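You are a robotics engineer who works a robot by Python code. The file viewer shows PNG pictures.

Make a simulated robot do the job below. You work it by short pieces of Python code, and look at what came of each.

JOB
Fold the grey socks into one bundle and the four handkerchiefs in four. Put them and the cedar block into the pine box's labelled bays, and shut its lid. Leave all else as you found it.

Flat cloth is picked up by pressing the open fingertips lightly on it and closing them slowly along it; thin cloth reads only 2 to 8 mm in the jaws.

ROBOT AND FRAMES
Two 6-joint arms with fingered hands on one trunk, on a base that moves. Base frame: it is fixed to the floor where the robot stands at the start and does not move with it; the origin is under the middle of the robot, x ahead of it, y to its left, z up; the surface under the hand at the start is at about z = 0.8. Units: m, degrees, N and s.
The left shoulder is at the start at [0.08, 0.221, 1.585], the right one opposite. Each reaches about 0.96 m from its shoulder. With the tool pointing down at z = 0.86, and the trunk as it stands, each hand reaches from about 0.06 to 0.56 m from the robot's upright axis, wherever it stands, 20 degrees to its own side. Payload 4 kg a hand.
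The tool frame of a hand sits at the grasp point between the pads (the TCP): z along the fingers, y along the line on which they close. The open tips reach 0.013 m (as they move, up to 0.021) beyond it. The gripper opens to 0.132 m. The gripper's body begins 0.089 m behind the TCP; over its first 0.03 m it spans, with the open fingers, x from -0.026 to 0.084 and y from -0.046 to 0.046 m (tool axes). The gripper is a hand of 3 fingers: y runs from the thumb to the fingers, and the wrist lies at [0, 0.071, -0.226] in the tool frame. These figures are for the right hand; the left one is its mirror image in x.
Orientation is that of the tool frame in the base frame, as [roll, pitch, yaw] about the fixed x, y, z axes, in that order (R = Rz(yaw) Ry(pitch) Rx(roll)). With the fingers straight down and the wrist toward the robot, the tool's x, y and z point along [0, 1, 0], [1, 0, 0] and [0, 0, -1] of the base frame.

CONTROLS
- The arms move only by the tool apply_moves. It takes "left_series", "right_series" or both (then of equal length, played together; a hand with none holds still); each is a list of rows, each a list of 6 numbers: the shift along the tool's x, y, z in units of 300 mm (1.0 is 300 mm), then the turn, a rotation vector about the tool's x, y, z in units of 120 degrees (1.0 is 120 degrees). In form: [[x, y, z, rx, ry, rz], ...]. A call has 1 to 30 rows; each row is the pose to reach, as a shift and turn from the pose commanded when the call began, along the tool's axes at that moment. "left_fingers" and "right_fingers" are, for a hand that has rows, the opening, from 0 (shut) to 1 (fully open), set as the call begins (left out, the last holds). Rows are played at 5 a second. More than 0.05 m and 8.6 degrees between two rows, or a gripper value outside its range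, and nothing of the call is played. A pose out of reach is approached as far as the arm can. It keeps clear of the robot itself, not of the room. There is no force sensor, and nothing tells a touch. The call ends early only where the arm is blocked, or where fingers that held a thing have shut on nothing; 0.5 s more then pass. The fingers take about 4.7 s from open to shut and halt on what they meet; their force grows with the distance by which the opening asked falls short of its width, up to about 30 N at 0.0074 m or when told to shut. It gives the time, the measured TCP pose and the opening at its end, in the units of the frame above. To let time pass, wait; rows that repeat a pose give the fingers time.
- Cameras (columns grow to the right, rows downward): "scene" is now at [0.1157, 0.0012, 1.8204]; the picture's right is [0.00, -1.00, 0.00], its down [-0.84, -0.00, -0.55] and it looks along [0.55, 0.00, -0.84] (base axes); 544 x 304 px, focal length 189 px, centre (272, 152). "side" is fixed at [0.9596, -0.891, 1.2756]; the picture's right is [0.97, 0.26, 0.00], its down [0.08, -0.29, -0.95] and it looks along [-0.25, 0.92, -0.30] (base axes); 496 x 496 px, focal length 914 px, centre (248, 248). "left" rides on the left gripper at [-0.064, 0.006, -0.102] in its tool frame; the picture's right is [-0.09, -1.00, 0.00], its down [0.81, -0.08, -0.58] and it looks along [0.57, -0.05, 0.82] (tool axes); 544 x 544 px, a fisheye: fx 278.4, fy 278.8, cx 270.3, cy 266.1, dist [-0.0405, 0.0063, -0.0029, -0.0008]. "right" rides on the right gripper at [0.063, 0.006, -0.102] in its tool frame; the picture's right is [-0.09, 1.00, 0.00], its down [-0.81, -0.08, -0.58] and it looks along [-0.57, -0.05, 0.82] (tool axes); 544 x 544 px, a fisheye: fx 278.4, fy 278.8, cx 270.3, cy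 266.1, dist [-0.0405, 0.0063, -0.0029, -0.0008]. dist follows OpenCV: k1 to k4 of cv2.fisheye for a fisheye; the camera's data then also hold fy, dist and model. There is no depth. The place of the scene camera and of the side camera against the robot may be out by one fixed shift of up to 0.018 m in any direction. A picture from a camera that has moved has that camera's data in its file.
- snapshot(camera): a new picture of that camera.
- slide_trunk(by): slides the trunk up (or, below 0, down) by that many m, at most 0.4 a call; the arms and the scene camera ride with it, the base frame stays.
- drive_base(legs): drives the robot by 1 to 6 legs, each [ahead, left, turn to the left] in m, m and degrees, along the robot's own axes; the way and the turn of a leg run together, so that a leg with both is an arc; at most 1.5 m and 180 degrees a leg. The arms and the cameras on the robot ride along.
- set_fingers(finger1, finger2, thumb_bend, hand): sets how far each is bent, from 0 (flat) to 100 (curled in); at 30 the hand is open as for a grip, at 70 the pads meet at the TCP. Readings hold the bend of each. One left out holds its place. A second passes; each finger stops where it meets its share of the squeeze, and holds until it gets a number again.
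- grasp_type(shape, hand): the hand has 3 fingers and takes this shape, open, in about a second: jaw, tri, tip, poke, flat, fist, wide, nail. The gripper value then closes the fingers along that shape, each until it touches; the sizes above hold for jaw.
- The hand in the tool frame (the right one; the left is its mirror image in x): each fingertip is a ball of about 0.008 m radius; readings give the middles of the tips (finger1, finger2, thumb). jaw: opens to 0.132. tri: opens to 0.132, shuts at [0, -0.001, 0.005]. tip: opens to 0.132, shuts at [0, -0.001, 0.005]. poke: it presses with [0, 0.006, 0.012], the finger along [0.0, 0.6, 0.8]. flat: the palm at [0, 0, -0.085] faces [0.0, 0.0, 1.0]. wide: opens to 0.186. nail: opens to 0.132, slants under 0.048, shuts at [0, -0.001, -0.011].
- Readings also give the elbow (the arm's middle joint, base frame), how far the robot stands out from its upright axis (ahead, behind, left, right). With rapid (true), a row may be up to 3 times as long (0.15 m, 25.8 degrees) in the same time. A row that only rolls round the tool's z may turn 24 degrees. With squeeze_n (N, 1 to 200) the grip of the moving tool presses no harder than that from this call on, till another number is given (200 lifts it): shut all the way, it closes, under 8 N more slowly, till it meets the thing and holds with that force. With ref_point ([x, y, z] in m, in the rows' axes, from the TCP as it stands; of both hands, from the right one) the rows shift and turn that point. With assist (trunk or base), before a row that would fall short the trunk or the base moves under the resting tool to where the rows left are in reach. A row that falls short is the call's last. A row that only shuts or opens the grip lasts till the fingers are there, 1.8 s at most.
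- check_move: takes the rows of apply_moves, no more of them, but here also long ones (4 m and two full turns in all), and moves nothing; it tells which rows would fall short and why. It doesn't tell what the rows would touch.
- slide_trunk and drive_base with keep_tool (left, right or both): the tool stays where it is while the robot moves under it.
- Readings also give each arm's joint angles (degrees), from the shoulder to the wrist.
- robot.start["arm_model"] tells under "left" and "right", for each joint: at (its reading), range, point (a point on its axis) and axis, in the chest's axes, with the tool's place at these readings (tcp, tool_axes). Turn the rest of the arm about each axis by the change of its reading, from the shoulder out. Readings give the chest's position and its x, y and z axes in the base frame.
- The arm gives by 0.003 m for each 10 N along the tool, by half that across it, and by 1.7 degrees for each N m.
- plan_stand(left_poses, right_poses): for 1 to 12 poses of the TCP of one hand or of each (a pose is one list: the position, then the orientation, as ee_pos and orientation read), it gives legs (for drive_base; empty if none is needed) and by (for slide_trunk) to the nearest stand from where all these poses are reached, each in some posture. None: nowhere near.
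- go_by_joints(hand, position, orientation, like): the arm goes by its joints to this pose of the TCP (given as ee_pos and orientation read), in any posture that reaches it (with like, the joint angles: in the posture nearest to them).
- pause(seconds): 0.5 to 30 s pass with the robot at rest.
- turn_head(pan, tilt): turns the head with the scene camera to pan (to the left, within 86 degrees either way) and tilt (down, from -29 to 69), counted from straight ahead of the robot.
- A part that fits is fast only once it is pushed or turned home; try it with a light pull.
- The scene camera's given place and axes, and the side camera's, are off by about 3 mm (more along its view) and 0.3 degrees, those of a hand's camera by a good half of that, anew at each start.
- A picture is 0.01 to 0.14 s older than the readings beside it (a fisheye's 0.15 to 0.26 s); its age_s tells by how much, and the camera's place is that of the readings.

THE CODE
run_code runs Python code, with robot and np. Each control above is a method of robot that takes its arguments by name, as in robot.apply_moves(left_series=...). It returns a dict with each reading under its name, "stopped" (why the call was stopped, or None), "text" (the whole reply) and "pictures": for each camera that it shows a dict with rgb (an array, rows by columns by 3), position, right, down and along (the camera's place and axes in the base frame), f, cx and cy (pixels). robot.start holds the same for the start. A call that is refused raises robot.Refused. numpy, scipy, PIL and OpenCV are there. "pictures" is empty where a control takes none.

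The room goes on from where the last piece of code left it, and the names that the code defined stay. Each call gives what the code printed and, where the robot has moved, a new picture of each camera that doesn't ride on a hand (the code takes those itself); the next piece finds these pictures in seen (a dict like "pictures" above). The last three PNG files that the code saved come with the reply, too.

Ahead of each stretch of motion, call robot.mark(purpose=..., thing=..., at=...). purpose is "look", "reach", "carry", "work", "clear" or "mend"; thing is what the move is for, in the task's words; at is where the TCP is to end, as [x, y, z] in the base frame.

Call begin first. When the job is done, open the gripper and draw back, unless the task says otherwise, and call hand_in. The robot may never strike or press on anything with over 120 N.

Request:
begin()

```text
The code runs in /workdir/runs/start0.
time_s: 0.0
left_ee_pos: [0.5017, 0.3588, 0.909]
left_orientation: [-179.9, 0.0, 90.0]
left_gripper_width: 0.1319
left_shape: jaw
left_bend: [30.0, 30.0, 30.0]
left_fingertips: [[-0.0117, 0.0743, 0.005], [0.0122, 0.0737, 0.0049], [0.0008, -0.0747, 0.0034]]
left_joint angles: [15.7, 23.8, 0.0, 52.0, -11.0, -114.2, -16.7]
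left_elbow: [0.259, 0.271, 1.257]
right_ee_pos: [0.5509, -0.1348, 0.9349]
right_orientation: [-179.9, 0.0, 90.0]
right_gripper_width: 0.1319
right_shape: jaw
right_bend: [30.0, 30.0, 30.0]
right_fingertips: [[0.0113, 0.0743, 0.0044], [-0.0116, 0.0749, 0.0054], [-0.0003, -0.0749, 0.0038]]
right_joint angles: [-9.0, 30.3, 0.0, 46.0, 6.4, -115.6, 9.7]
right_elbow: [0.299, -0.186, 1.281]
trunk travel left (down, up): [-0.838, 0.002]
robot x, y, heading: [0.0009, -0.0023, 0.0]
stands out: [0.68, 0.29, 0.41, 0.3]
chest position: [0.0048, 0.0009, 1.5852]
chest axes: [[1.0, 0.0, -0.003], [0.0, 1.0, -0.0006], [0.003, 0.0006, 1.0]]
head pan, tilt: [0.1, 56.7]
at 0 s; pictures: scene, side
```

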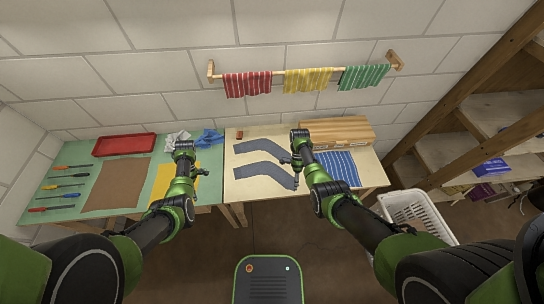

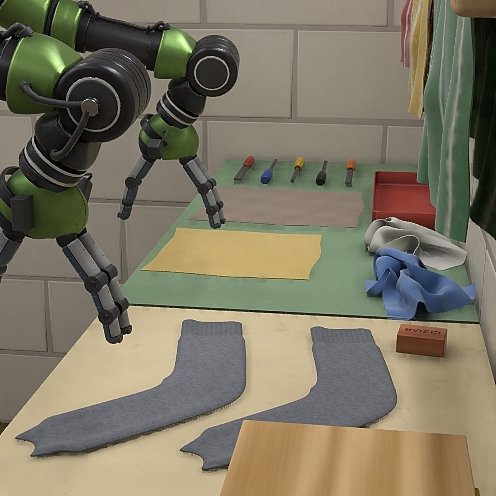

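```python
from PIL import Image
import cv2, json
def save(pic,name,scale=1,crop=None):
    im=Image.fromarray(np.asarray(pic['rgb']).astype(np.uint8))
    if crop: im=im.crop(crop)
    if scale!=1: im=im.resize((int(im.width*scale),int(im.height*scale)),Image.LANCZOS)
    im.save(name)
print(robot.start.keys())
print(json.dumps(robot.start['arm_model'],default=str))
S=robot.snapshot(camera='scene')
print(S.keys())
sc=S['pictures']['scene']
print({k:v for k,v in sc.items() if k!='rgb'})
save(sc,'scene.png',4,(180,30,460,230))
L=robot.snapshot(camera='left')['pictures']['left']
R=robot.snapshot(camera='right')['pictures']['right']
print({k:v for k,v in R.items() if k!='rgb'})
save(L,'left.png',2); save(R,'right.png',2)
```

```text
dict_keys(['stopped', 'text', 'time_s', 'left_ee_pos', 'left_orientation', 'left_gripper_width', 'left_shape', 'left_bend', 'left_fingertips', 'left_joint angles', 'left_elbow', 'right_ee_pos', 'right_orientation', 'right_gripper_width', 'right_shape', 'right_bend', 'right_fingertips', 'right_joint angles', 'right_elbow', 'trunk travel left (down, up)', 'robot x, y, heading', 'stands out', 'chest position', 'chest axes', 'head pan, tilt', 'pictures', 'arm_model'])
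{"left": {"at": [15.68, 23.77, 0.0, 52.0, -10.99, -114.19, -16.68], "range": [[-107.0, 107.0], [-66.0, 124.0], [0.0, 0.0], [2.0, 147.0], [-164.0, 164.0], [-115.0, 115.0], [-172.0, 172.0]], "point": [[0.0749, 0.2198, 0.1041], [0.0752, 0.2199, 0.0005], [0.1192, 0.2322, -0.1023], [0.2552, 0.2703, -0.3268], [0.3485, 0.2965, -0.3902], [0.5658, 0.3575, -0.4466], [0.521, 0.3575, -0.5005]], "axis": [[-0.003, -0.0006, 1.0], [0.2702, -0.9628, 0.0003], [0.0, 0.0, 0.0], [0.2702, -0.9628, 0.0003], [-0.934, -0.2621, 0.2427], [0.2208, -0.9577, -0.1846], [0.6389, -0.001, 0.7693]], "slides": [false, false, false, false, false, false, false], "tcp": [0.4962, 0.3578, -0.6726], "tool_axes": [[0.0001, 1.0, 0.0013], [1.0, -0.0001, 0.0051], [0.0051, 0.0013, -1.0]]}, "right": {"at": [-9.01, 30.27, 0.0, 45.97, 6.44, -115.63, 9.73], "range": [[-107.0, 107.0], [-66.0, 124.0], [0.0, 0.0], [2.0, 147.0], [-164.0, 164.0], [-115.0, 115.0], [-172.0, 172.0]], "point": [[0.0749, -0.2218, 0.1038], [0.0752, -0.2218, 0.0002], [0.1315, -0.2128, -0.0968], [0.2952, -0.1868, -0.3038], [0.3914, -0.1716, -0.3664], [0.6147, -0.1361, -0.4211], [0.57, -0.1361, -0.4749]], "axis": [[0.003, 0.0006, -1.0], [0.1567, -0.9877, -0.0001], [0.0, 0.0, 0.0], [0.1567, -0.9877, -0.0001], [0.96, 0.1523, -0.235], [0.1297, -0.9855, -0.1091], [-0.639, 0.001, -0.7692]], "slides": [false, false, false, false, false, false, false], "tcp": [0.5451, -0.1359, -0.647], "tool_axes": [[0.0003, 1.0, 0.0011], [1.0, -0.0003, 0.005], [0.005, 0.0011, -1.0]]}}
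dict_keys(['stopped', 'text', 'taken', 'pictures'])
{'position': array([1.1570e-01, 1.2000e-03, 1.8204e+00]), 'right': array([ 1.3e-03, -1.0e+00,  6.0e-04]), 'down': array([-0.8375, -0.0014, -0.5465]), 'along': array([ 5.465e-01,  2.000e-04, -8.375e-01]), 'f': 189.0, 'cx': 272.0, 'cy': 152.0, 'age_s': 0.046}
{'position': array([ 0.5573, -0.072 ,  1.0371]), 'right': array([ 0.9957, -0.0925, -0.0018]), 'down': array([-0.0746, -0.814 ,  0.5761]), 'along': array([-0.0547, -0.5734, -0.8174]), 'f': 278.4, 'cx': 270.3, 'cy': 266.1, 'fy': 278.8, 'dist': array([-0.0405,  0.0063, -0.0029, -0.0008]), 'model': 'fisheye', 'age_s': 0.204}
at 0 s; pictures: scene.png, left.png, right.png
```

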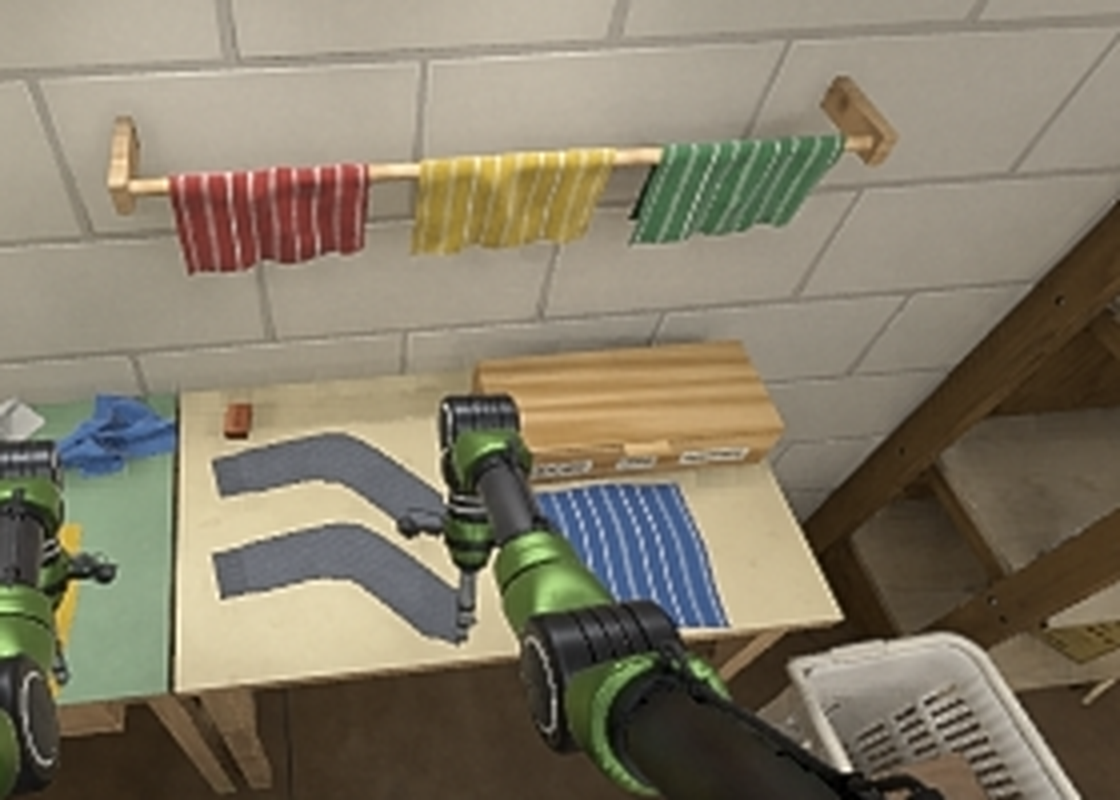

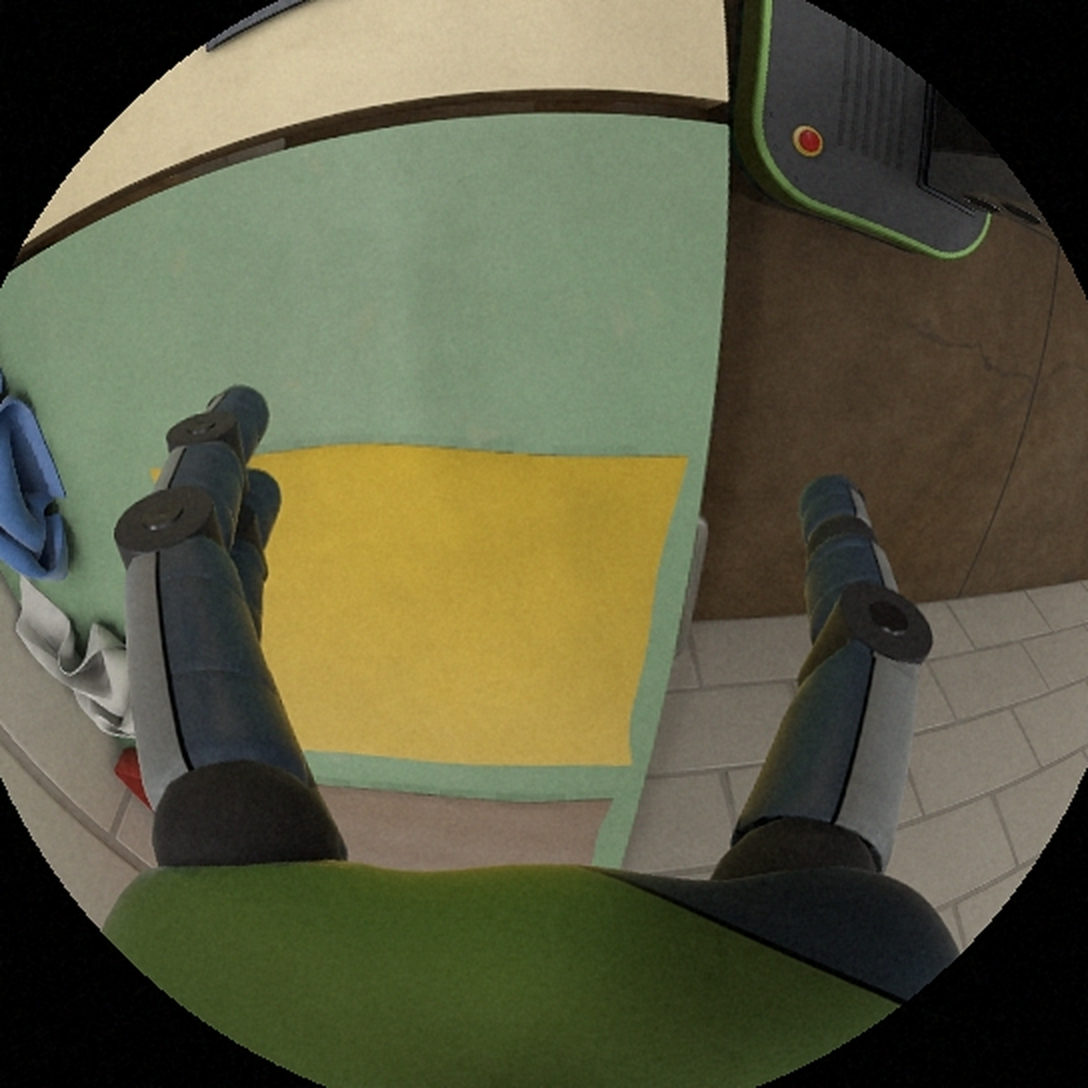

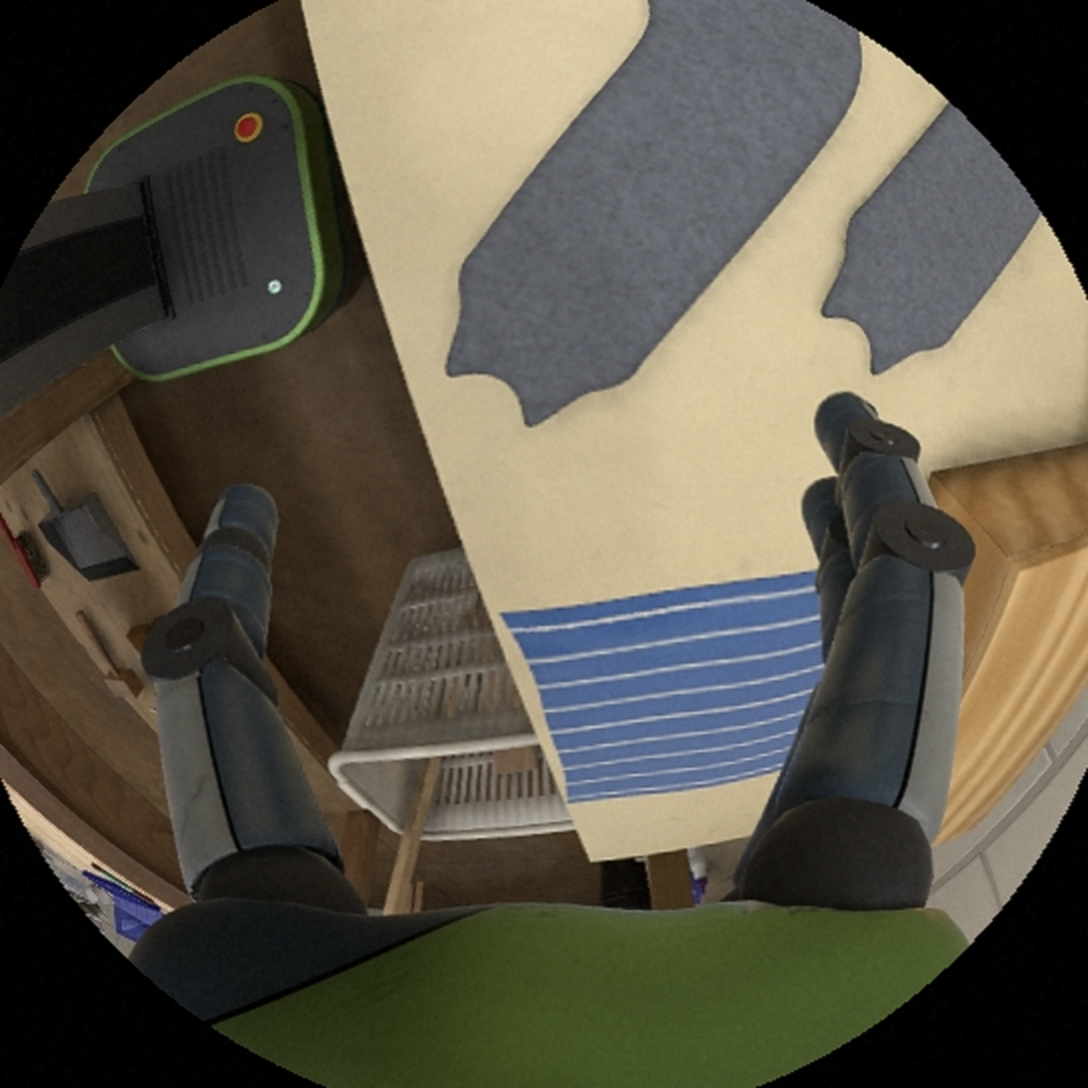

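```python
from scipy.spatial.transform import Rotation as Rot, Slerp
def ray(p,u,v):
    if p.get('model')=='fisheye':
        K=np.array([[p['f'],0,p['cx']],[0,p['fy'],p['cy']],[0,0,1]])
        xd=(u-p['cx'])/p['f']; yd=(v-p['cy'])/p['fy']; td=np.hypot(xd,yd); k=p['dist']; t=td
        for _ in range(20):
            f=t*(1+k[0]*t**2+k[1]*t**4+k[2]*t**6+k[3]*t**8)-td
            df=1+3*k[0]*t**2+5*k[1]*t**4+7*k[2]*t**6+9*k[3]*t**8
            t-=f/df
        s=np.sin(t)/max(td,1e-9)
        d=np.array([xd*s,yd*s,np.cos(t)])
    else:
        d=np.array([(u-p['cx'])/p['f'],(v-p['cy'])/p['f'],1.0])
    w=d[0]*np.array(p['right'])+d[1]*np.array(p['down'])+d[2]*np.array(p['along'])
    return np.array(p['position']),w/np.linalg.norm(w)
def onz(p,u,v,z):
    o,d=ray(p,u,v); return o+d*(z-o[2])/d[2]
def projN(p,X):
    X=np.atleast_2d(np.array(X,float))-np.array(p['position'])
    x=X@np.array(p['right']); y=X@np.array(p['down']); z=X@np.array(p['along'])
    if p.get('model')=='fisheye':
        r=np.hypot(x,y); t=np.arctan2(r,z); k=p['dist']
        td=t*(1+k[0]*t**2+k[1]*t**4+k[2]*t**6+k[3]*t**8)
        td=np.where(t>1.45,10,td)
        s=td/np.maximum(r,1e-9)
        return np.stack([p['f']*x*s+p['cx'],p['fy']*y*s+p['cy']],1)
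    z=np.where(z<1e-3,1e-3,z)
    return np.stack([p['f']*x/z+p['cx'],p['f']*y/z+p['cy']],1)
def proj(p,X): return projN(p,X)[0]
def tri(obs):
    A=np.zeros((3,3));b=np.zeros(3); rs=[]
    for p,u,v in obs:
        o,d=ray(p,u,v); M=np.eye(3)-np.outer(d,d); A+=M; b+=M@o; rs.append((o,M))
    X=np.linalg.solve(A,b)
    return X,[float(np.linalg.norm(M@(X-o))) for o,M in rs]
def ortho(p,z,xr,yr,res=0.001,name=None,grid=0.05):
    # top view: up = +x, left = +y
    xs=np.arange(xr[1],xr[0],-res); ys=np.arange(yr[1],yr[0],-res)
    XX,YY=np.meshgrid(xs,ys,indexing='ij')
    P=np.stack([XX.ravel(),YY.ravel(),np.full(XX.size,z)],1)
    uv=projN(p,P).astype(np.float32)
    im=cv2.remap(np.asarray(p['rgb']).astype(np.uint8),uv[:,0].reshape(XX.shape),uv[:,1].reshape(XX.shape),cv2.INTER_CUBIC)
    im=np.ascontiguousarray(im)
    if grid:
        ov=im.copy()
        for x in np.arange(np.ceil(xr[0]/grid)*grid,xr[1],grid):
            r=int(round((xr[1]-x)/res)); cv2.line(ov,(0,r),(im.shape[1],r),(0,255,255),1); cv2.putText(im,'%.2f'%x,(2,r-2),0,0.4,(255,0,0),1);cv2.putText(ov,'%.2f'%x,(2,r-2),0,0.4,(255,0,0),1)
        for y in np.arange(np.ceil(yr[0]/grid)*grid,yr[1],grid):
            c=int(round((yr[1]-y)/res)); cv2.line(ov,(c,0),(c,im.shape[0]),(0,255,255),1); cv2.putText(im,'%.2f'%y,(c+2,12),0,0.4,(255,0,0),1);cv2.putText(ov,'%.2f'%y,(c+2,12),0,0.4,(255,0,0),1)
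        im=cv2.addWeighted(im,0.7,ov,0.3,0)
    if name: Image.fromarray(im).save(name)
    return im
SD=robot.snapshot(camera='side')['pictures']['side']
sc0,L0,R0,SD0=sc,L,R,SD
save(SD,'side.png',2)
# sock toe tips seen in right cam and side cam
print(tri([(R,448/2,373/2),(SD,16,438)]))
print(tri([(R,531/2,426/2),(SD,31,456)]))
print(tri([(R,823/2,314/2),(SD,181,449)]))
print(tri([(R,875/2,373/2),(SD,203,470)]))
ortho(sc,0.8,(0.3,1.1),(-0.8,0.4),0.001,'o1.png')
ortho(R,0.8,(0.3,1.0),(-0.8,0.3),0.001,'o2.png');
```

```text
(array([ 0.51102847, -0.1439675 ,  0.80990961]), [0.0009282541301412945, 0.0009282541301415358])
(array([ 0.54373893, -0.17303435,  0.81017217]), [0.0005903124270412385, 0.0005903124270413268])
(array([ 0.68129232, -0.12334447,  0.80969578]), [0.0024863561062214595, 0.0024863561062213463])
(array([ 0.71473131, -0.15236694,  0.80832575]), [0.0014236798353074974, 0.001423679835307545])
at 0 s; pictures: side.png, o1.png, o2.png
```

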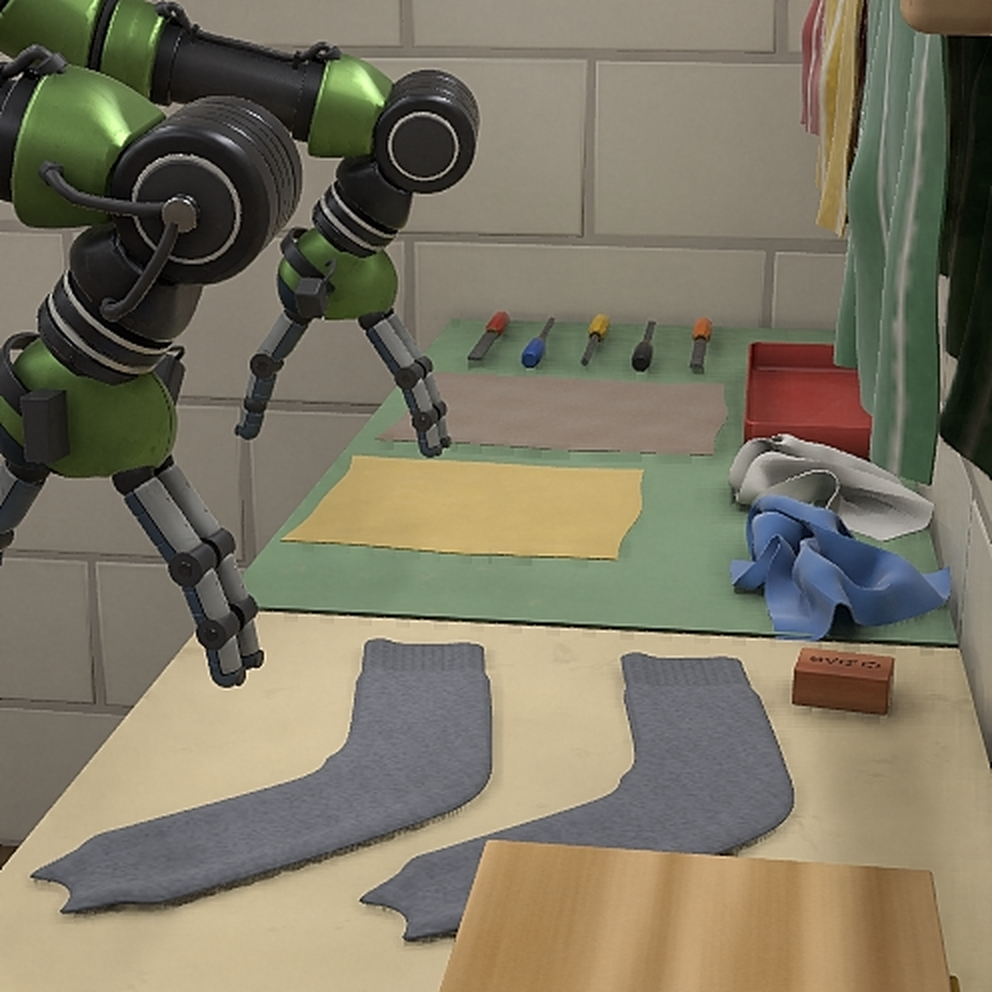

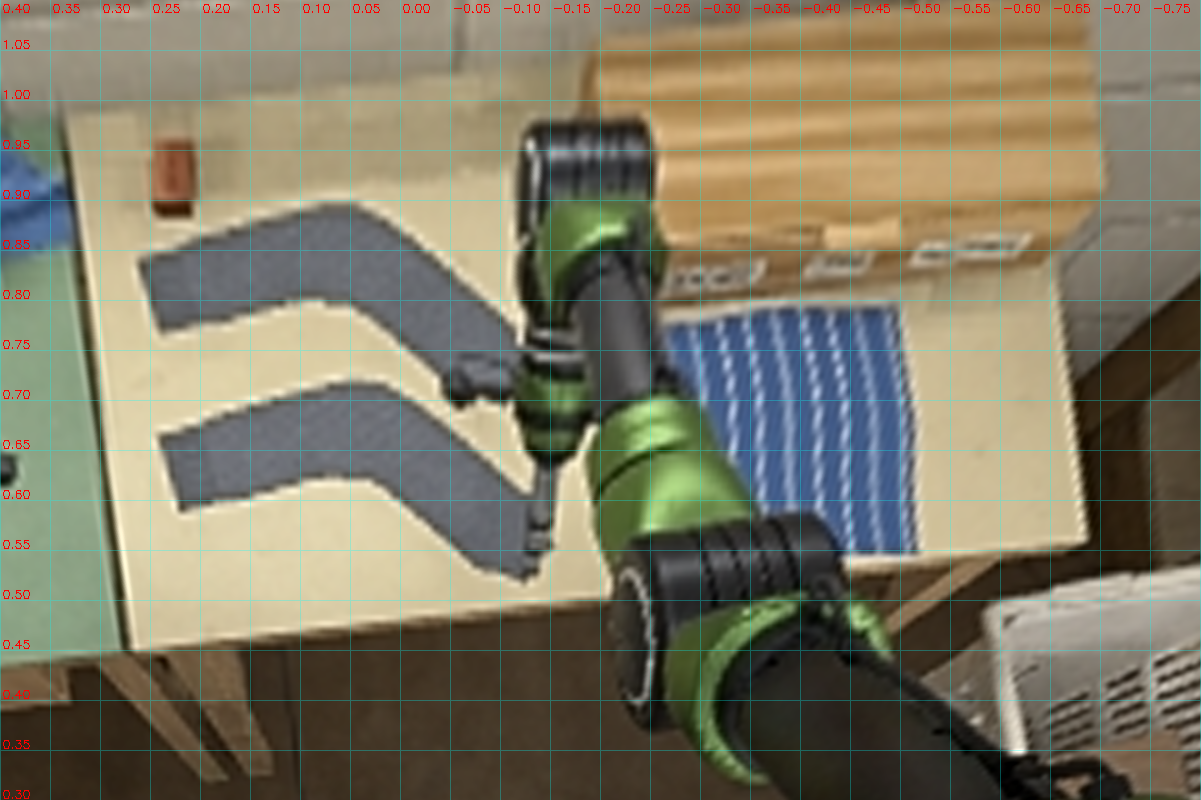

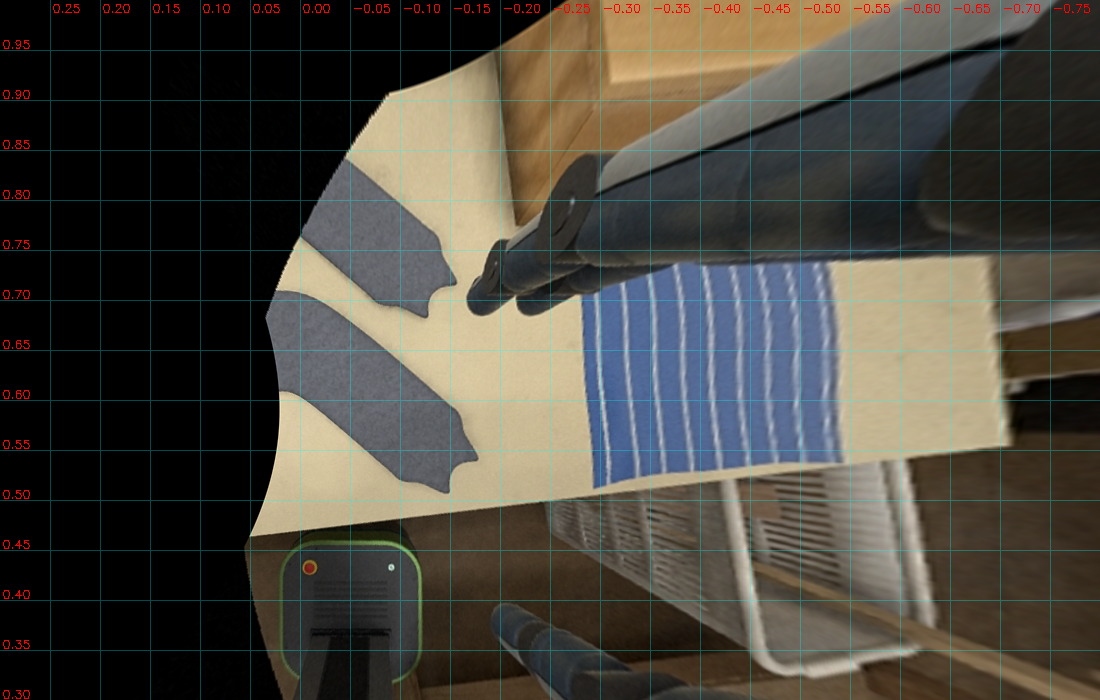

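```python
def avg(cam,n=6):
    ps=[robot.snapshot(camera=cam)['pictures'][cam] for _ in range(n)]
    p=dict(ps[-1]); p['rgb']=np.mean([q['rgb'].astype(float) for q in ps],0).round().astype(np.uint8); return p
sc=avg('scene'); SD=avg('side')
save(sc,'a.png',7,(200,40,410,110))
save(sc,'b.png',9,(280,105,400,200))
save(SD,'c.png',4,(370,0,496,260))
# fingertips as check of side camera
st=robot.start
def Rm(o): return Rot.from_euler('xyz',o,degrees=True).as_matrix()
for h in ('left','right'):
    for t in st[h+'_fingertips']:
        X=np.array(st[h+'_ee_pos'])+Rm(st[h+'_orientation'])@np.array(t)
        print(h,X.round(4),proj(SD,X).round(1),proj(sc,X).round(1))
```

```text
left [0.576  0.3471 0.9039] [214.8 226.9] [207.9 173.3]
left [0.5754 0.371  0.904 ] [219.1 222.6] [203.4 173.4]
left [0.427  0.3596 0.9057] [123.8 216.6] [199.6 200.2]
right [ 0.6252 -0.1235  0.9304] [121.5 332.8] [295.  163.1]
right [ 0.6258 -0.1464  0.9294] [112.8 342.8] [299.2 163.1]
right [ 0.476  -0.1351  0.9312] [-21.2 321.4] [299.3 189. ]
at 0 s; pictures: a.png, b.png, c.png
```

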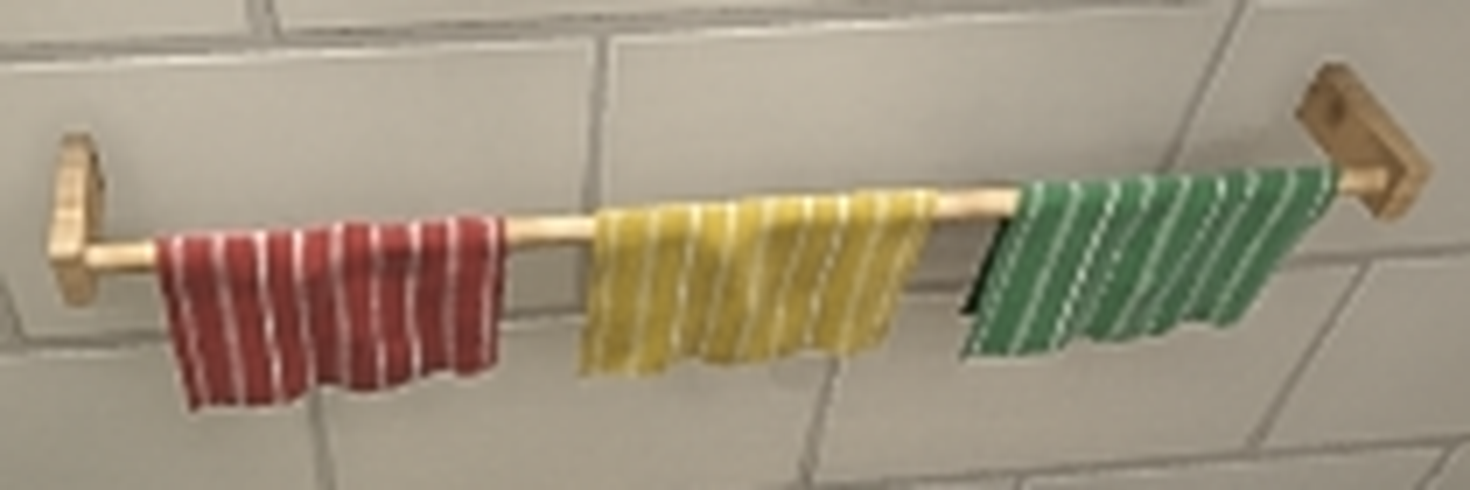

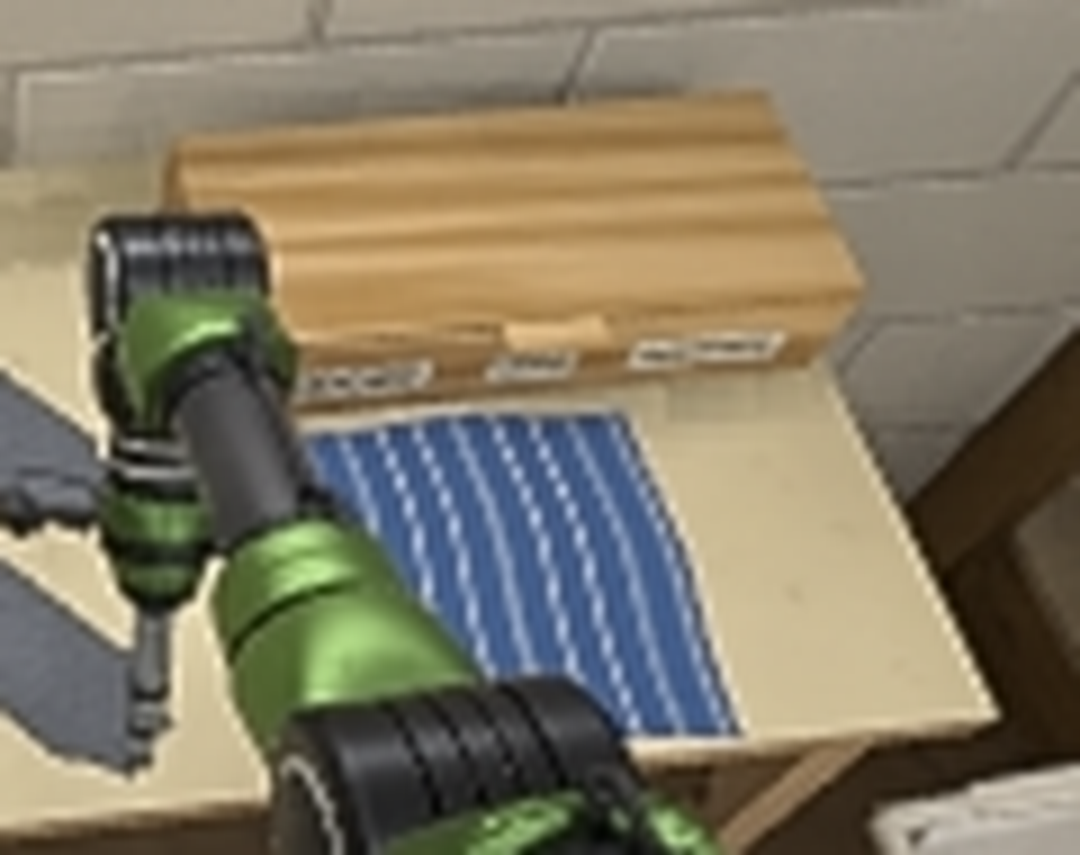

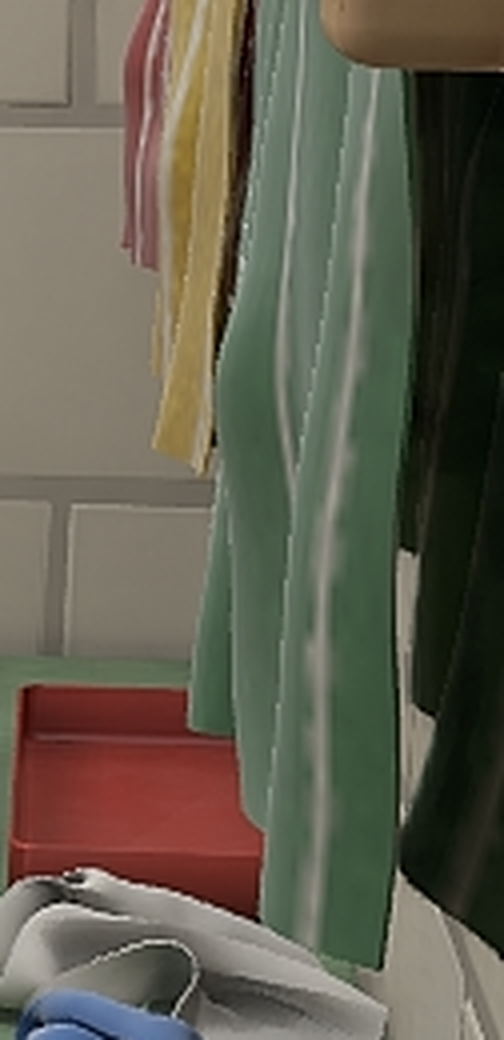

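```python
def A(u,v): return (200+u/7-0.5,40+v/7-0.5)
def B(u,v): return (280+u/9-0.5,105+v/9-0.5)
def C(u,v): return (370+u/4-0.5,v/4-0.5)
print('green near bottom',tri([(sc,*A(1232,325)),(SD,*C(385,968))]))
print('green far bottom',tri([(sc,*A(962,358)),(SD,*C(188,728))]))
print('yellow near bottom',tri([(sc,*A(878,352)),(SD,*C(205,472))]))
print('yellow far bottom',tri([(sc,*A(580,376)),(SD,*C(155,372))]))
print('red far bottom',tri([(sc,*A(190,410)),(SD,*C(122,247))]))
print('box lid back left',tri([(sc,*B(178,140)),(SD,931/2,871/2)]))
print('lid front left',tri([(R0,1020/2,568/2),(SD,487/2,841/2)]))
print('box bottom front left',onz(R0,931/2,473/2,0.8))
print('table corner FR',tri([(sc,*B(998,714)),(R0,591/2,861/2)]))
print('blue corner FR',tri([(sc,*B(742,733)),(R0,568/2,802/2)]))
print('cedar top near-left',tri([(sc,180+226/4-.5,30+430/4-.5),(SD,803/2,648/2)]))
for z in (0.80,0.805,0.81):
    print(z,onz(R0,591/2,861/2,z),onz(sc,*B(998,714),z))
```

```text
green near bottom (array([ 0.95389562, -0.5452811 ,  1.17432831]), [0.0010856409785218561, 0.0010856409785220376])
green far bottom (array([ 0.92442036, -0.34226089,  1.15649289]), [0.009736603630833847, 0.00973660363083411])
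yellow near bottom (array([ 0.91451953, -0.27114147,  1.1786259 ]), [0.0026198652058953193, 0.0026198652058951485])
yellow far bottom (array([ 0.88921186, -0.05235858,  1.17015832]), [0.008198168846667478, 0.008198168846667596])
red far bottom (array([0.85232246, 0.22734285, 1.16982003]), [0.00840269120021721, 0.00840269120021721])
box lid back left (array([ 0.96130636, -0.17783882,  0.8984467 ]), [0.004709485316829786, 0.004709485316829763])
lid front left (array([ 0.77094733, -0.21007722,  0.89827097]), [0.0018772163387113102, 0.0018772163387114728])
box bottom front left [ 0.77578201 -0.21675865  0.8       ]
table corner FR (array([ 0.55672989, -0.67895006,  0.81148521]), [8.410742915416175e-05, 8.410742915425728e-05])
blue corner FR (array([ 0.54048651, -0.5090277 ,  0.81679489]), [0.0008314358069517463, 0.0008314358069517286])
cedar top near-left (array([0.87047657, 0.23553444, 0.82999008]), [0.007745738356191155, 0.007745738356191231])
0.8 [ 0.556626   -0.70971339  0.8       ] [ 0.56184106 -0.6867369   0.8       ]
0.805 [ 0.55664021 -0.69626519  0.805     ] [ 0.55965495 -0.68336598  0.805     ]
0.81 [ 0.55665442 -0.682817    0.81      ] [ 0.55746885 -0.67999507  0.81      ]
at 0 s; pictures: none, as the robot has not moved
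```

```python
from scipy.optimize import least_squares
AM=robot.start['arm_model']
IDX=[0,1,3,4,5,6]
def rod(a,t):
    K=np.array([[0,-a[2],a[1]],[a[2],0,-a[0]],[-a[1],a[0],0]]); return np.eye(3)+np.sin(t)*K+(1-np.cos(t))*K@K
MD={}
for h in AM:
    m=AM[h]; ax=np.array(m['axis']); 
    U,_,Vt=np.linalg.svd(np.array(m['tool_axes']).T)
    MD[h]=dict(at=np.array(m['at'])[IDX],rng=np.array(m['range'])[IDX],pt=np.array(m['point'])[IDX],ax=np.array([ax[i]/np.linalg.norm(ax[i]) for i in IDX]),tcp=np.array(m['tcp']),R=U@Vt)
def fk(h,q,pts=False):
    m=MD[h]; R=np.eye(3); t=np.zeros(3); P=[]; AX=[]
    for i in range(6):
        P.append(R@m['pt'][i]+t); AX.append(R@m['ax'][i])
        Ri=rod(m['ax'][i],np.radians(q[i]-m['at'][i])); ti=m['pt'][i]-Ri@m['pt'][i]
        t=R@ti+t; R=R@Ri
    if pts: return R@m['tcp']+t,R@m['R'],np.array(P),np.array(AX)
    return R@m['tcp']+t,R@m['R']
def ik(h,p,R,q0,it=60):
    q=np.array(q0,float); rng=MD[h]['rng']
    for _ in range(it):
        x,Rx,P,AX=fk(h,q,True)
        e=np.r_[p-x,0.3*Rot.from_matrix(R@Rx.T).as_rotvec()]
        if np.linalg.norm(e)<1e-4: break
        J=np.r_[np.cross(AX,x-P).T,0.3*AX.T]
        dq=np.degrees(np.linalg.solve(J.T@J+1e-5*np.eye(6),J.T@e))
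        mx=np.abs(dq).max()
        if mx>20: dq*=20/mx
        q=q+dq
    marg=np.minimum(q-rng[:,0],rng[:,1]-q)
    return q,np.linalg.norm(e),marg.min()
def Rz(a): return Rot.from_euler('z',a,degrees=True).as_matrix()
def Ry(a): return Rot.from_euler('y',a,degrees=True).as_matrix()
def Rx(a): return Rot.from_euler('x',a,degrees=True).as_matrix()
R0d=np.array([[0,1,0],[1,0,0],[0,0,-1.]]).T
CH0=np.array(st['chest position'])
# yaw: turn about vertical; lean: fingers tilt forward
for dz in (0,-0.15,-0.3):
  print('trunk',dz)
  for yaw,lean in ((0,0),(0,20),(0,45),(45,0),(90,0),(-90,0),(135,0),(-135,0),(180,0)):
    out=[]
    for x in (0.3,0.4,0.5,0.6,0.7,0.8,0.9):
        q=MD['right']['at'].copy(); ok=True
        p=np.array([x,-0.12,0.82])-CH0-[0,0,dz]
        for s in np.linspace(0,1,8):
            q,e,mg=ik('right',p,Ry(-lean*s)@Rz(yaw*s)@R0d,q)
        out.append('%5.0f'%mg if e<1e-3 else '    x')
    print(yaw,lean,''.join(out), q.round())
```

```text
trunk 0
0 0     9   11    x    x    x    x    x [  -6.   56.    6.    3. -101.    5.]
0 20    28   26   29    x    x    x    x [ -7.  54.   6.   2. -80.   6.]
0 45    40   51  -43  -19    x    x    x [ -8.  49.   6.  -1. -50.   8.]
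45 0     8   12    x    x    x    x    x [-10.  56.   6. -15. -95. -28.]
90 0    20   26   34    x    x    x    x [-12.  54.   6. -30. -73. -66.]
-90 0    48   45  -26    x    x    x    x [ -2.  54.   6.  32. -62.  79.]
135 0    45   52   53    x    x    x    x [ -11.   53.    6.  -26.  -38. -114.]
-135 0    42   49   53   -1    x    x    x [ -4.  52.   6.  19. -28. 133.]
180 0    43   32  -41  -10    x    x    x [  -8.   51.    6.   -3.  -18. -172.]
trunk -0.15
0 0   -16  -17  -12    4    x    x    x [  -6.   63.    6.    3. -109.    6.]
0 20     4    0    1    7    x    x    x [ -7.  62.   6.   2. -88.   7.]
0 45    28   31   28   30   37    x    x [ -8.  57.   6.  -1. -58.   8.]
45 0   -17  -15   -9    5    x    x    x [ -10.   63.    6.  -16. -103.  -30.]
90 0    -1    4   10   19    x    x    x [-12.  62.   6. -32. -79. -69.]
-90 0    29   25   25   30    x    x    x [ -2.  62.   6.  34. -69.  81.]
135 0    26   32   37   43   33    x    x [ -11.   61.    6.  -31.  -46. -112.]
-135 0    28   32   35   38   43    x    x [ -4.  60.   6.  25. -37. 129.]
180 0    28   19   12    8  -28    x    x [  -8.   60.    6.   -5.  -26. -171.]
trunk -0.3
0 0   -40  -40  -36  -26    x    x    x [  -6.   72.    6.    3. -117.    6.]
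0 20   -23  -25  -23  -17   -6    x    x [ -7.  71.   6.   2. -97.   7.]
0 45     3    5    3    5   11   23    x [ -8.  67.   6.  -1. -68.   8.]
45 0   -42  -37  -31  -21    x    x    x [ -10.   72.    6.  -17. -111.  -33.]
90 0   -21  -15   -9   -1  -25    x    x [-12.  71.   6. -33. -87. -73.]
-90 0     9    6    7   11   20    x    x [ -2.  71.   6.  35. -77.  85.]
135 0     6   12   17   23   33    x    x [ -11.   70.    6.  -33.  -56. -113.]
-135 0     3   15   24   27   32   27    x [ -4.  70.   6.  27. -47. 129.]
180 0     4   11    6    4  -55  -18    x [  -8.   69.    6.   -6.  -36. -170.]
at 0 s; pictures: none, as the robot has not moved
```

```python
L=avg('left',4); R=avg('right',4)
save(sc,'a.png',5,(190,180,420,304))
save(R,'b.png',3,(0,0,260,260))
print(tri([(R,248/2,127/2),(L,808/2,141/2)]))
print(tri([(sc,249,268),(R,248/2,127/2),(L,808/2,141/2)]))
print(tri([(sc,288,268.5),(R,274/2,287/2)]))
X=tri([(sc,249,268),(R,248/2,127/2),(L,808/2,141/2)])[0]
ortho(R,X[2],(-0.2,0.8),(-0.6,0.6),0.0015,'c.png',0.1);
```

```text
(array([0.15009719, 0.13284897, 0.25665146]), [0.0005720721459198839, 0.0005720721459199195])
(array([0.1578638 , 0.14219807, 0.27289791]), [0.018585500844799995, 0.013239013775373204, 0.005711883107124938])
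(array([ 0.15602678, -0.12324222,  0.26999317]), [0.011769028670961298, 0.011769028670961253])
at 0 s; pictures: a.png, b.png, c.png
```

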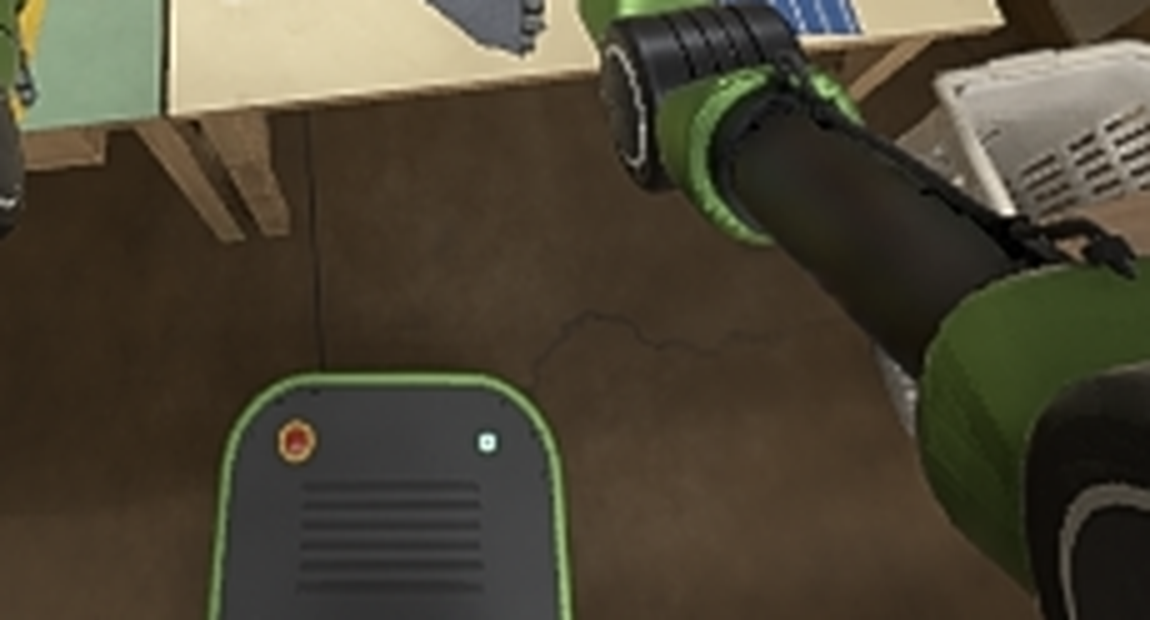

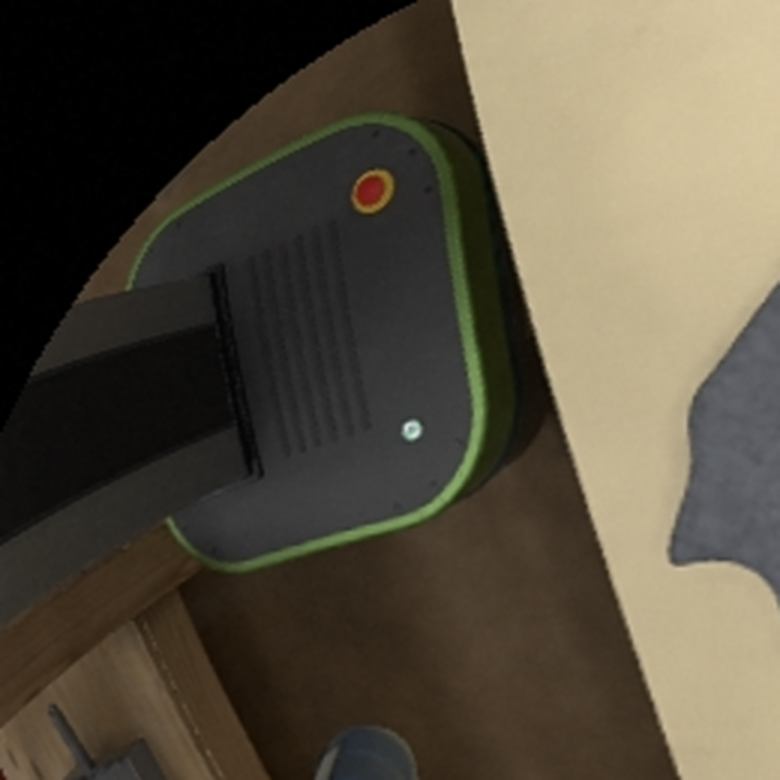

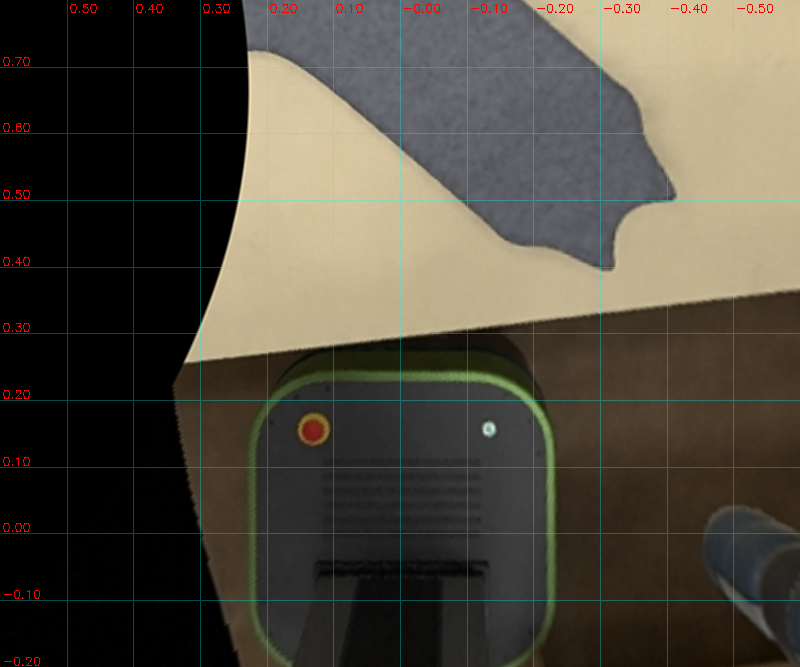

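```python
def adj(p,d):
    q=dict(p); Rr=Rot.from_rotvec(np.radians(d[3:6])).as_matrix()
    q['position']=np.array(p['position'])+d[:3]
    for k in ('right','down','along'): q[k]=Rr@np.array(p[k])
    return q
def S4(u,v): return (180+u/4,30+v/4)
def B9(u,v): return (280+u/9,105+v/9)
def H2(u,v): return (u/2-.25,v/2-.25)
def D2(u,v): return (u/2,v/2)
pts={
 'toe1a':(0.003,{'R':H2(448,373),'D':D2(32,877),'S':B9(130,774)}),
 'toe1b':(0.003,{'R':H2(531,426),'D':D2(62,911)}),
 'toe2a':(0.003,{'R':H2(823,314),'D':D2(361,899)}),
 'toe2b':(0.003,{'R':H2(875,373),'D':D2(405,939)}),
 'cuff1a':(0.003,{'L':H2(207,48),'D':D2(366,641),'S':S4(220,599)}),
 'cuff1b':(0.003,{'D':D2(484,644),'S':S4(213,555)}),
 'cuff2a':(0.003,{'D':D2(622,655),'S':S4(221,497)}),
 'cuff2b':(0.003,{'D':D2(740,657),'S':S4(212,459)}),
 'FR':(0.0,{'R':H2(591,861),'S':B9(998,714)}),
 'FL':(0.0,{'L':H2(729,100),'S':(190+169/5,180+116/5)}),
 'blueFR':(0.001,{'R':H2(568,802),'S':B9(742,733)}),
 'y1':(None,{'L':H2(688,457),'D':D2(284,541)}),
 'y2':(None,{'L':H2(632,765),'D':D2(352,456)}),
 'y3':(None,{'L':H2(150,469),'D':D2(617,557)}),
 'btn':(None,{'R':(372/3,191/3),'L':H2(808,141),'S':(190+297/5,180+441/5)}),
 'led':(None,{'R':(411/3,430/3),'S':(190+487/5,180+441/5)}),
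 'lidBL':(None,{'S':B9(178,140),'D':D2(931,871)}),
 'lidFL':(None,{'R':H2(1020,568),'D':D2(487,841)}),
 'gnb':(None,{'S':(200+1232/7,40+325/7),'D':(370+385/4,968/4)}),
 'gfb':(None,{'S':(200+962/7,40+358/7),'D':(370+188/4,728/4)}),
 'rfb':(None,{'S':(200+190/7,40+410/7),'D':(370+122/4,247/4)}),
}
fixed=[([0.6252,-0.1235,0.9304],'D',(126.5,330)),([0.6258,-0.1464,0.9294],'D',(114,338)),([0.427,0.3596,0.9057],'D',(122.5,215.5)),([0.576,0.3471,0.9039],'D',(216,224))]
cams={'S':sc0,'D':SD0,'L':L0,'R':R0}; ck=list(cams); pk=list(pts)
X0=[tri([(cams[c],*uv) for c,uv in pts[k][1].items()])[0] for k in pk]
sig={'S':(0.012,0.3),'D':(0.012,0.3),'L':(0.002,0.2),'R':(0.002,0.2)}
def res(x):
    r=[]; cs={c:adj(cams[c],x[1+6*i:7+6*i]) for i,c in enumerate(ck)}
    for i,c in enumerate(ck): r+=list(x[1+6*i:4+6*i]/sig[c][0])+list(x[4+6*i:7+6*i]/sig[c][1])
    for j,k in enumerate(pk):
        X=x[25+3*j:28+3*j]
        for c,uv in pts[k][1].items(): r+=list((proj(cs[c],X)-uv)/(0.5 if c=='S' else 0.8))
        if pts[k][0] is not None: r.append((X[2]-x[0]-pts[k][0])/0.001)
    for X,c,uv in fixed: r+=list((proj(cs[c],X)-uv)/3)
    return np.array(r)
sol=least_squares(res,np.r_[0.805,np.zeros(24),np.ravel(X0)],loss='soft_l1')
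x=sol.x; cov=np.linalg.inv(sol.jac.T@sol.jac)
print('zt',x[0],np.sqrt(cov[0,0]),sol.cost)
CAL={c:x[1+6*i:7+6*i] for i,c in enumerate(ck)}
for c in ck: print(c,CAL[c].round(4))
PT={k:x[25+3*j:28+3*j] for j,k in enumerate(pk)}
for k in pk: print(k,PT[k].round(4))
d=PT['FL']-PT['FR']; print('table heading',np.degrees(np.arctan2(-d[0],d[1])),np.linalg.norm(d))
```

```text
zt 0.8032864736217894 0.0020028459007277602 109.39967622372104
S [-2.000e-04 -9.100e-03 -8.300e-03 -5.196e-01  9.180e-02  1.020e-01]
D [ 0.0031 -0.002   0.0005 -0.3143  0.2798  0.0617]
L [-1.300e-03 -1.000e-04 -0.000e+00  3.270e-02 -3.100e-02 -1.528e-01]
R [ 0.0004  0.0002  0.001   0.0497 -0.0453 -0.1035]
toe1a [ 0.5095 -0.1451  0.8058]
toe1b [ 0.5428 -0.1745  0.8067]
toe2a [ 0.6817 -0.1249  0.8061]
toe2b [ 0.715  -0.1541  0.8059]
cuff1a [0.6433 0.2176 0.8069]
cuff1b [0.6513 0.2167 0.8061]
cuff2a [0.747  0.2168 0.8069]
cuff2b [0.8228 0.2369 0.8061]
FR [ 0.5554 -0.7016  0.8032]
FL [0.4417 0.2433 0.8032]
blueFR [ 0.5385 -0.5324  0.8043]
y1 [0.4331 0.3956 0.8021]
y2 [0.4072 0.6417 0.801 ]
y3 [0.7008 0.4205 0.8005]
btn [0.153  0.1343 0.2618]
led [ 0.155  -0.1322  0.2674]
lidBL [ 0.9583 -0.1938  0.8977]
lidFL [ 0.7724 -0.2126  0.8964]
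gnb [ 0.9558 -0.5587  1.1752]
gfb [ 0.921  -0.3575  1.1494]
rfb [0.8503 0.2125 1.1591]
table heading 6.86653381529248 0.9517710677895613
at 0 s; pictures: none, as the robot has not moved
```

```python
pts['cuff1a']=(0.003,{'D':D2(366,641),'S':S4(220,599)})
pts['cuff1b']=(0.003,{'L':H2(207,48),'D':D2(484,644),'S':S4(213,555)})
X0=[tri([(cams[c],*uv) for c,uv in pts[k][1].items()])[0] for k in pk]
sol=least_squares(res,np.r_[0.805,np.zeros(24),np.ravel(X0)],loss='soft_l1')
x=sol.x; cov=np.linalg.inv(sol.jac.T@sol.jac)
print('zt',x[0],np.sqrt(cov[0,0]),sol.cost)
CAL={c:x[1+6*i:7+6*i] for i,c in enumerate(ck)}
for c in ck: print(c,CAL[c].round(4))
PT={k:x[25+3*j:28+3*j] for j,k in enumerate(pk)}
d=PT['FL']-PT['FR']; TH=np.degrees(np.arctan2(-d[0],d[1])); print('table heading',TH,np.linalg.norm(d))
RT=Rz(TH)
def T2B(p): return RT@np.array(p,float)
def B2T(p): return RT.T@np.array(p,float)
for k in pk: print(k,B2T(PT[k]).round(4))
ZT=float(x[0])
def toT(p,cam=None):
    q=adj(p,CAL[cam]) if cam else dict(p)
    for k in ('position','right','down','along'): q[k]=RT.T@np.array(q[k])
    return q
scT=toT(sc,'S'); SDT=toT(SD,'D'); RTc=toT(R); LTc=toT(L)
ortho(scT,ZT,(0.4,1.1),(-0.85,0.3),0.001,'o1.png')
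ortho(SDT,ZT+0.003,(0.4,1.1),(-0.4,0.3),0.0007,'o2.png')
print('left leg foot',onz(scT,190+268/5,180+236/5,0),onz(scT,190+290/5,180+232/5,0))
print('left leg top',[onz(scT,190+268/5,180+112/5,z).round(3) for z in (0.6,0.65,0.7,0.75)])
print('right leg',[onz(scT,190+880/5,180+50/5,z).round(3) for z in (0.55,0.6,0.65,0.7,0.75)])
print('basket rim',tri([(scT,190+937/5,180+75/5),(RTc,430/2,835/2)]),tri([(scT,190+937/5,180+75/5),(RTc,335/2,762/2)]))
for nm,uv in (('rodL',(200+88/7,40+257/7)),('rodR',(200+1388/7,40+181/7))):
    print(nm,[onz(scT,*uv,z).round(3) for z in (1.28,1.30,1.32)])
```

```text
zt 0.8032388154690914 0.001954793526581752 17.718177920776103
S [-0.0012 -0.0077 -0.0128 -0.5979  0.0418  0.1407]
D [-0.0009 -0.0005 -0.003  -0.1815  0.241  -0.0193]
L [ 0.0008  0.0007  0.0019 -0.0236 -0.0265  0.0575]
R [-4.000e-04 -0.000e+00 -1.000e-04  3.990e-02 -5.060e-02 -1.394e-01]
table heading 6.7231998410072045 0.9488593209084443
toe1a [ 0.4884 -0.2036  0.8058]
toe1b [ 0.5178 -0.2367  0.8067]
toe2a [ 0.661  -0.2038  0.8062]
toe2b [ 0.6905 -0.2366  0.8059]
cuff1a [0.5918 0.1302 0.8069]
cuff1b [0.6703 0.1398 0.8059]
cuff2a [0.7657 0.1282 0.8069]
cuff2b [0.8431 0.1394 0.8061]
FR [ 0.4687 -0.7593  0.8032]
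FL [0.4687 0.1896 0.8031]
blueFR [ 0.4717 -0.5898  0.8043]
y1 [0.4776 0.3431 0.8022]
y2 [0.4797 0.5914 0.8015]
y3 [0.7451 0.3358 0.8032]
btn [0.1684 0.114  0.262 ]
led [ 0.1387 -0.1495  0.2683]
lidBL [ 0.9265 -0.3032  0.8966]
lidFL [ 0.7403 -0.3012  0.8959]
gnb [ 0.8806 -0.6643  1.1724]
gfb [ 0.8699 -0.4606  1.1472]
rfb [0.8673 0.1118 1.1583]
left leg foot [0.50091235 0.17452307 0.        ] [0.50338065 0.13468853 0.        ]
left leg top [array([0.525, 0.105, 0.6  ]), array([0.508, 0.1  , 0.65 ]), array([0.491, 0.095, 0.7  ]), array([0.474, 0.09 , 0.75 ])]
right leg [array([ 0.537, -0.75 ,  0.55 ]), array([ 0.52 , -0.721,  0.6  ]), array([ 0.503, -0.692,  0.65 ]), array([ 0.486, -0.663,  0.7  ]), array([ 0.469, -0.634,  0.75 ])]
basket rim (array([ 0.37257479, -0.592241  ,  0.85725925]), [0.03328817361085992, 0.03328817361085996]) (array([ 0.34421588, -0.52536077,  0.8709045 ]), [0.08308926075598716, 0.08308926075598717])
rodL [array([0.882, 0.154, 1.28 ]), array([0.852, 0.148, 1.3  ]), array([0.823, 0.141, 1.32 ])]
rodR [array([ 0.88 , -0.723,  1.28 ]), array([ 0.851, -0.697,  1.3  ]), array([ 0.822, -0.67 ,  1.32 ])]
at 0 s; pictures: o1.png, o2.png
```

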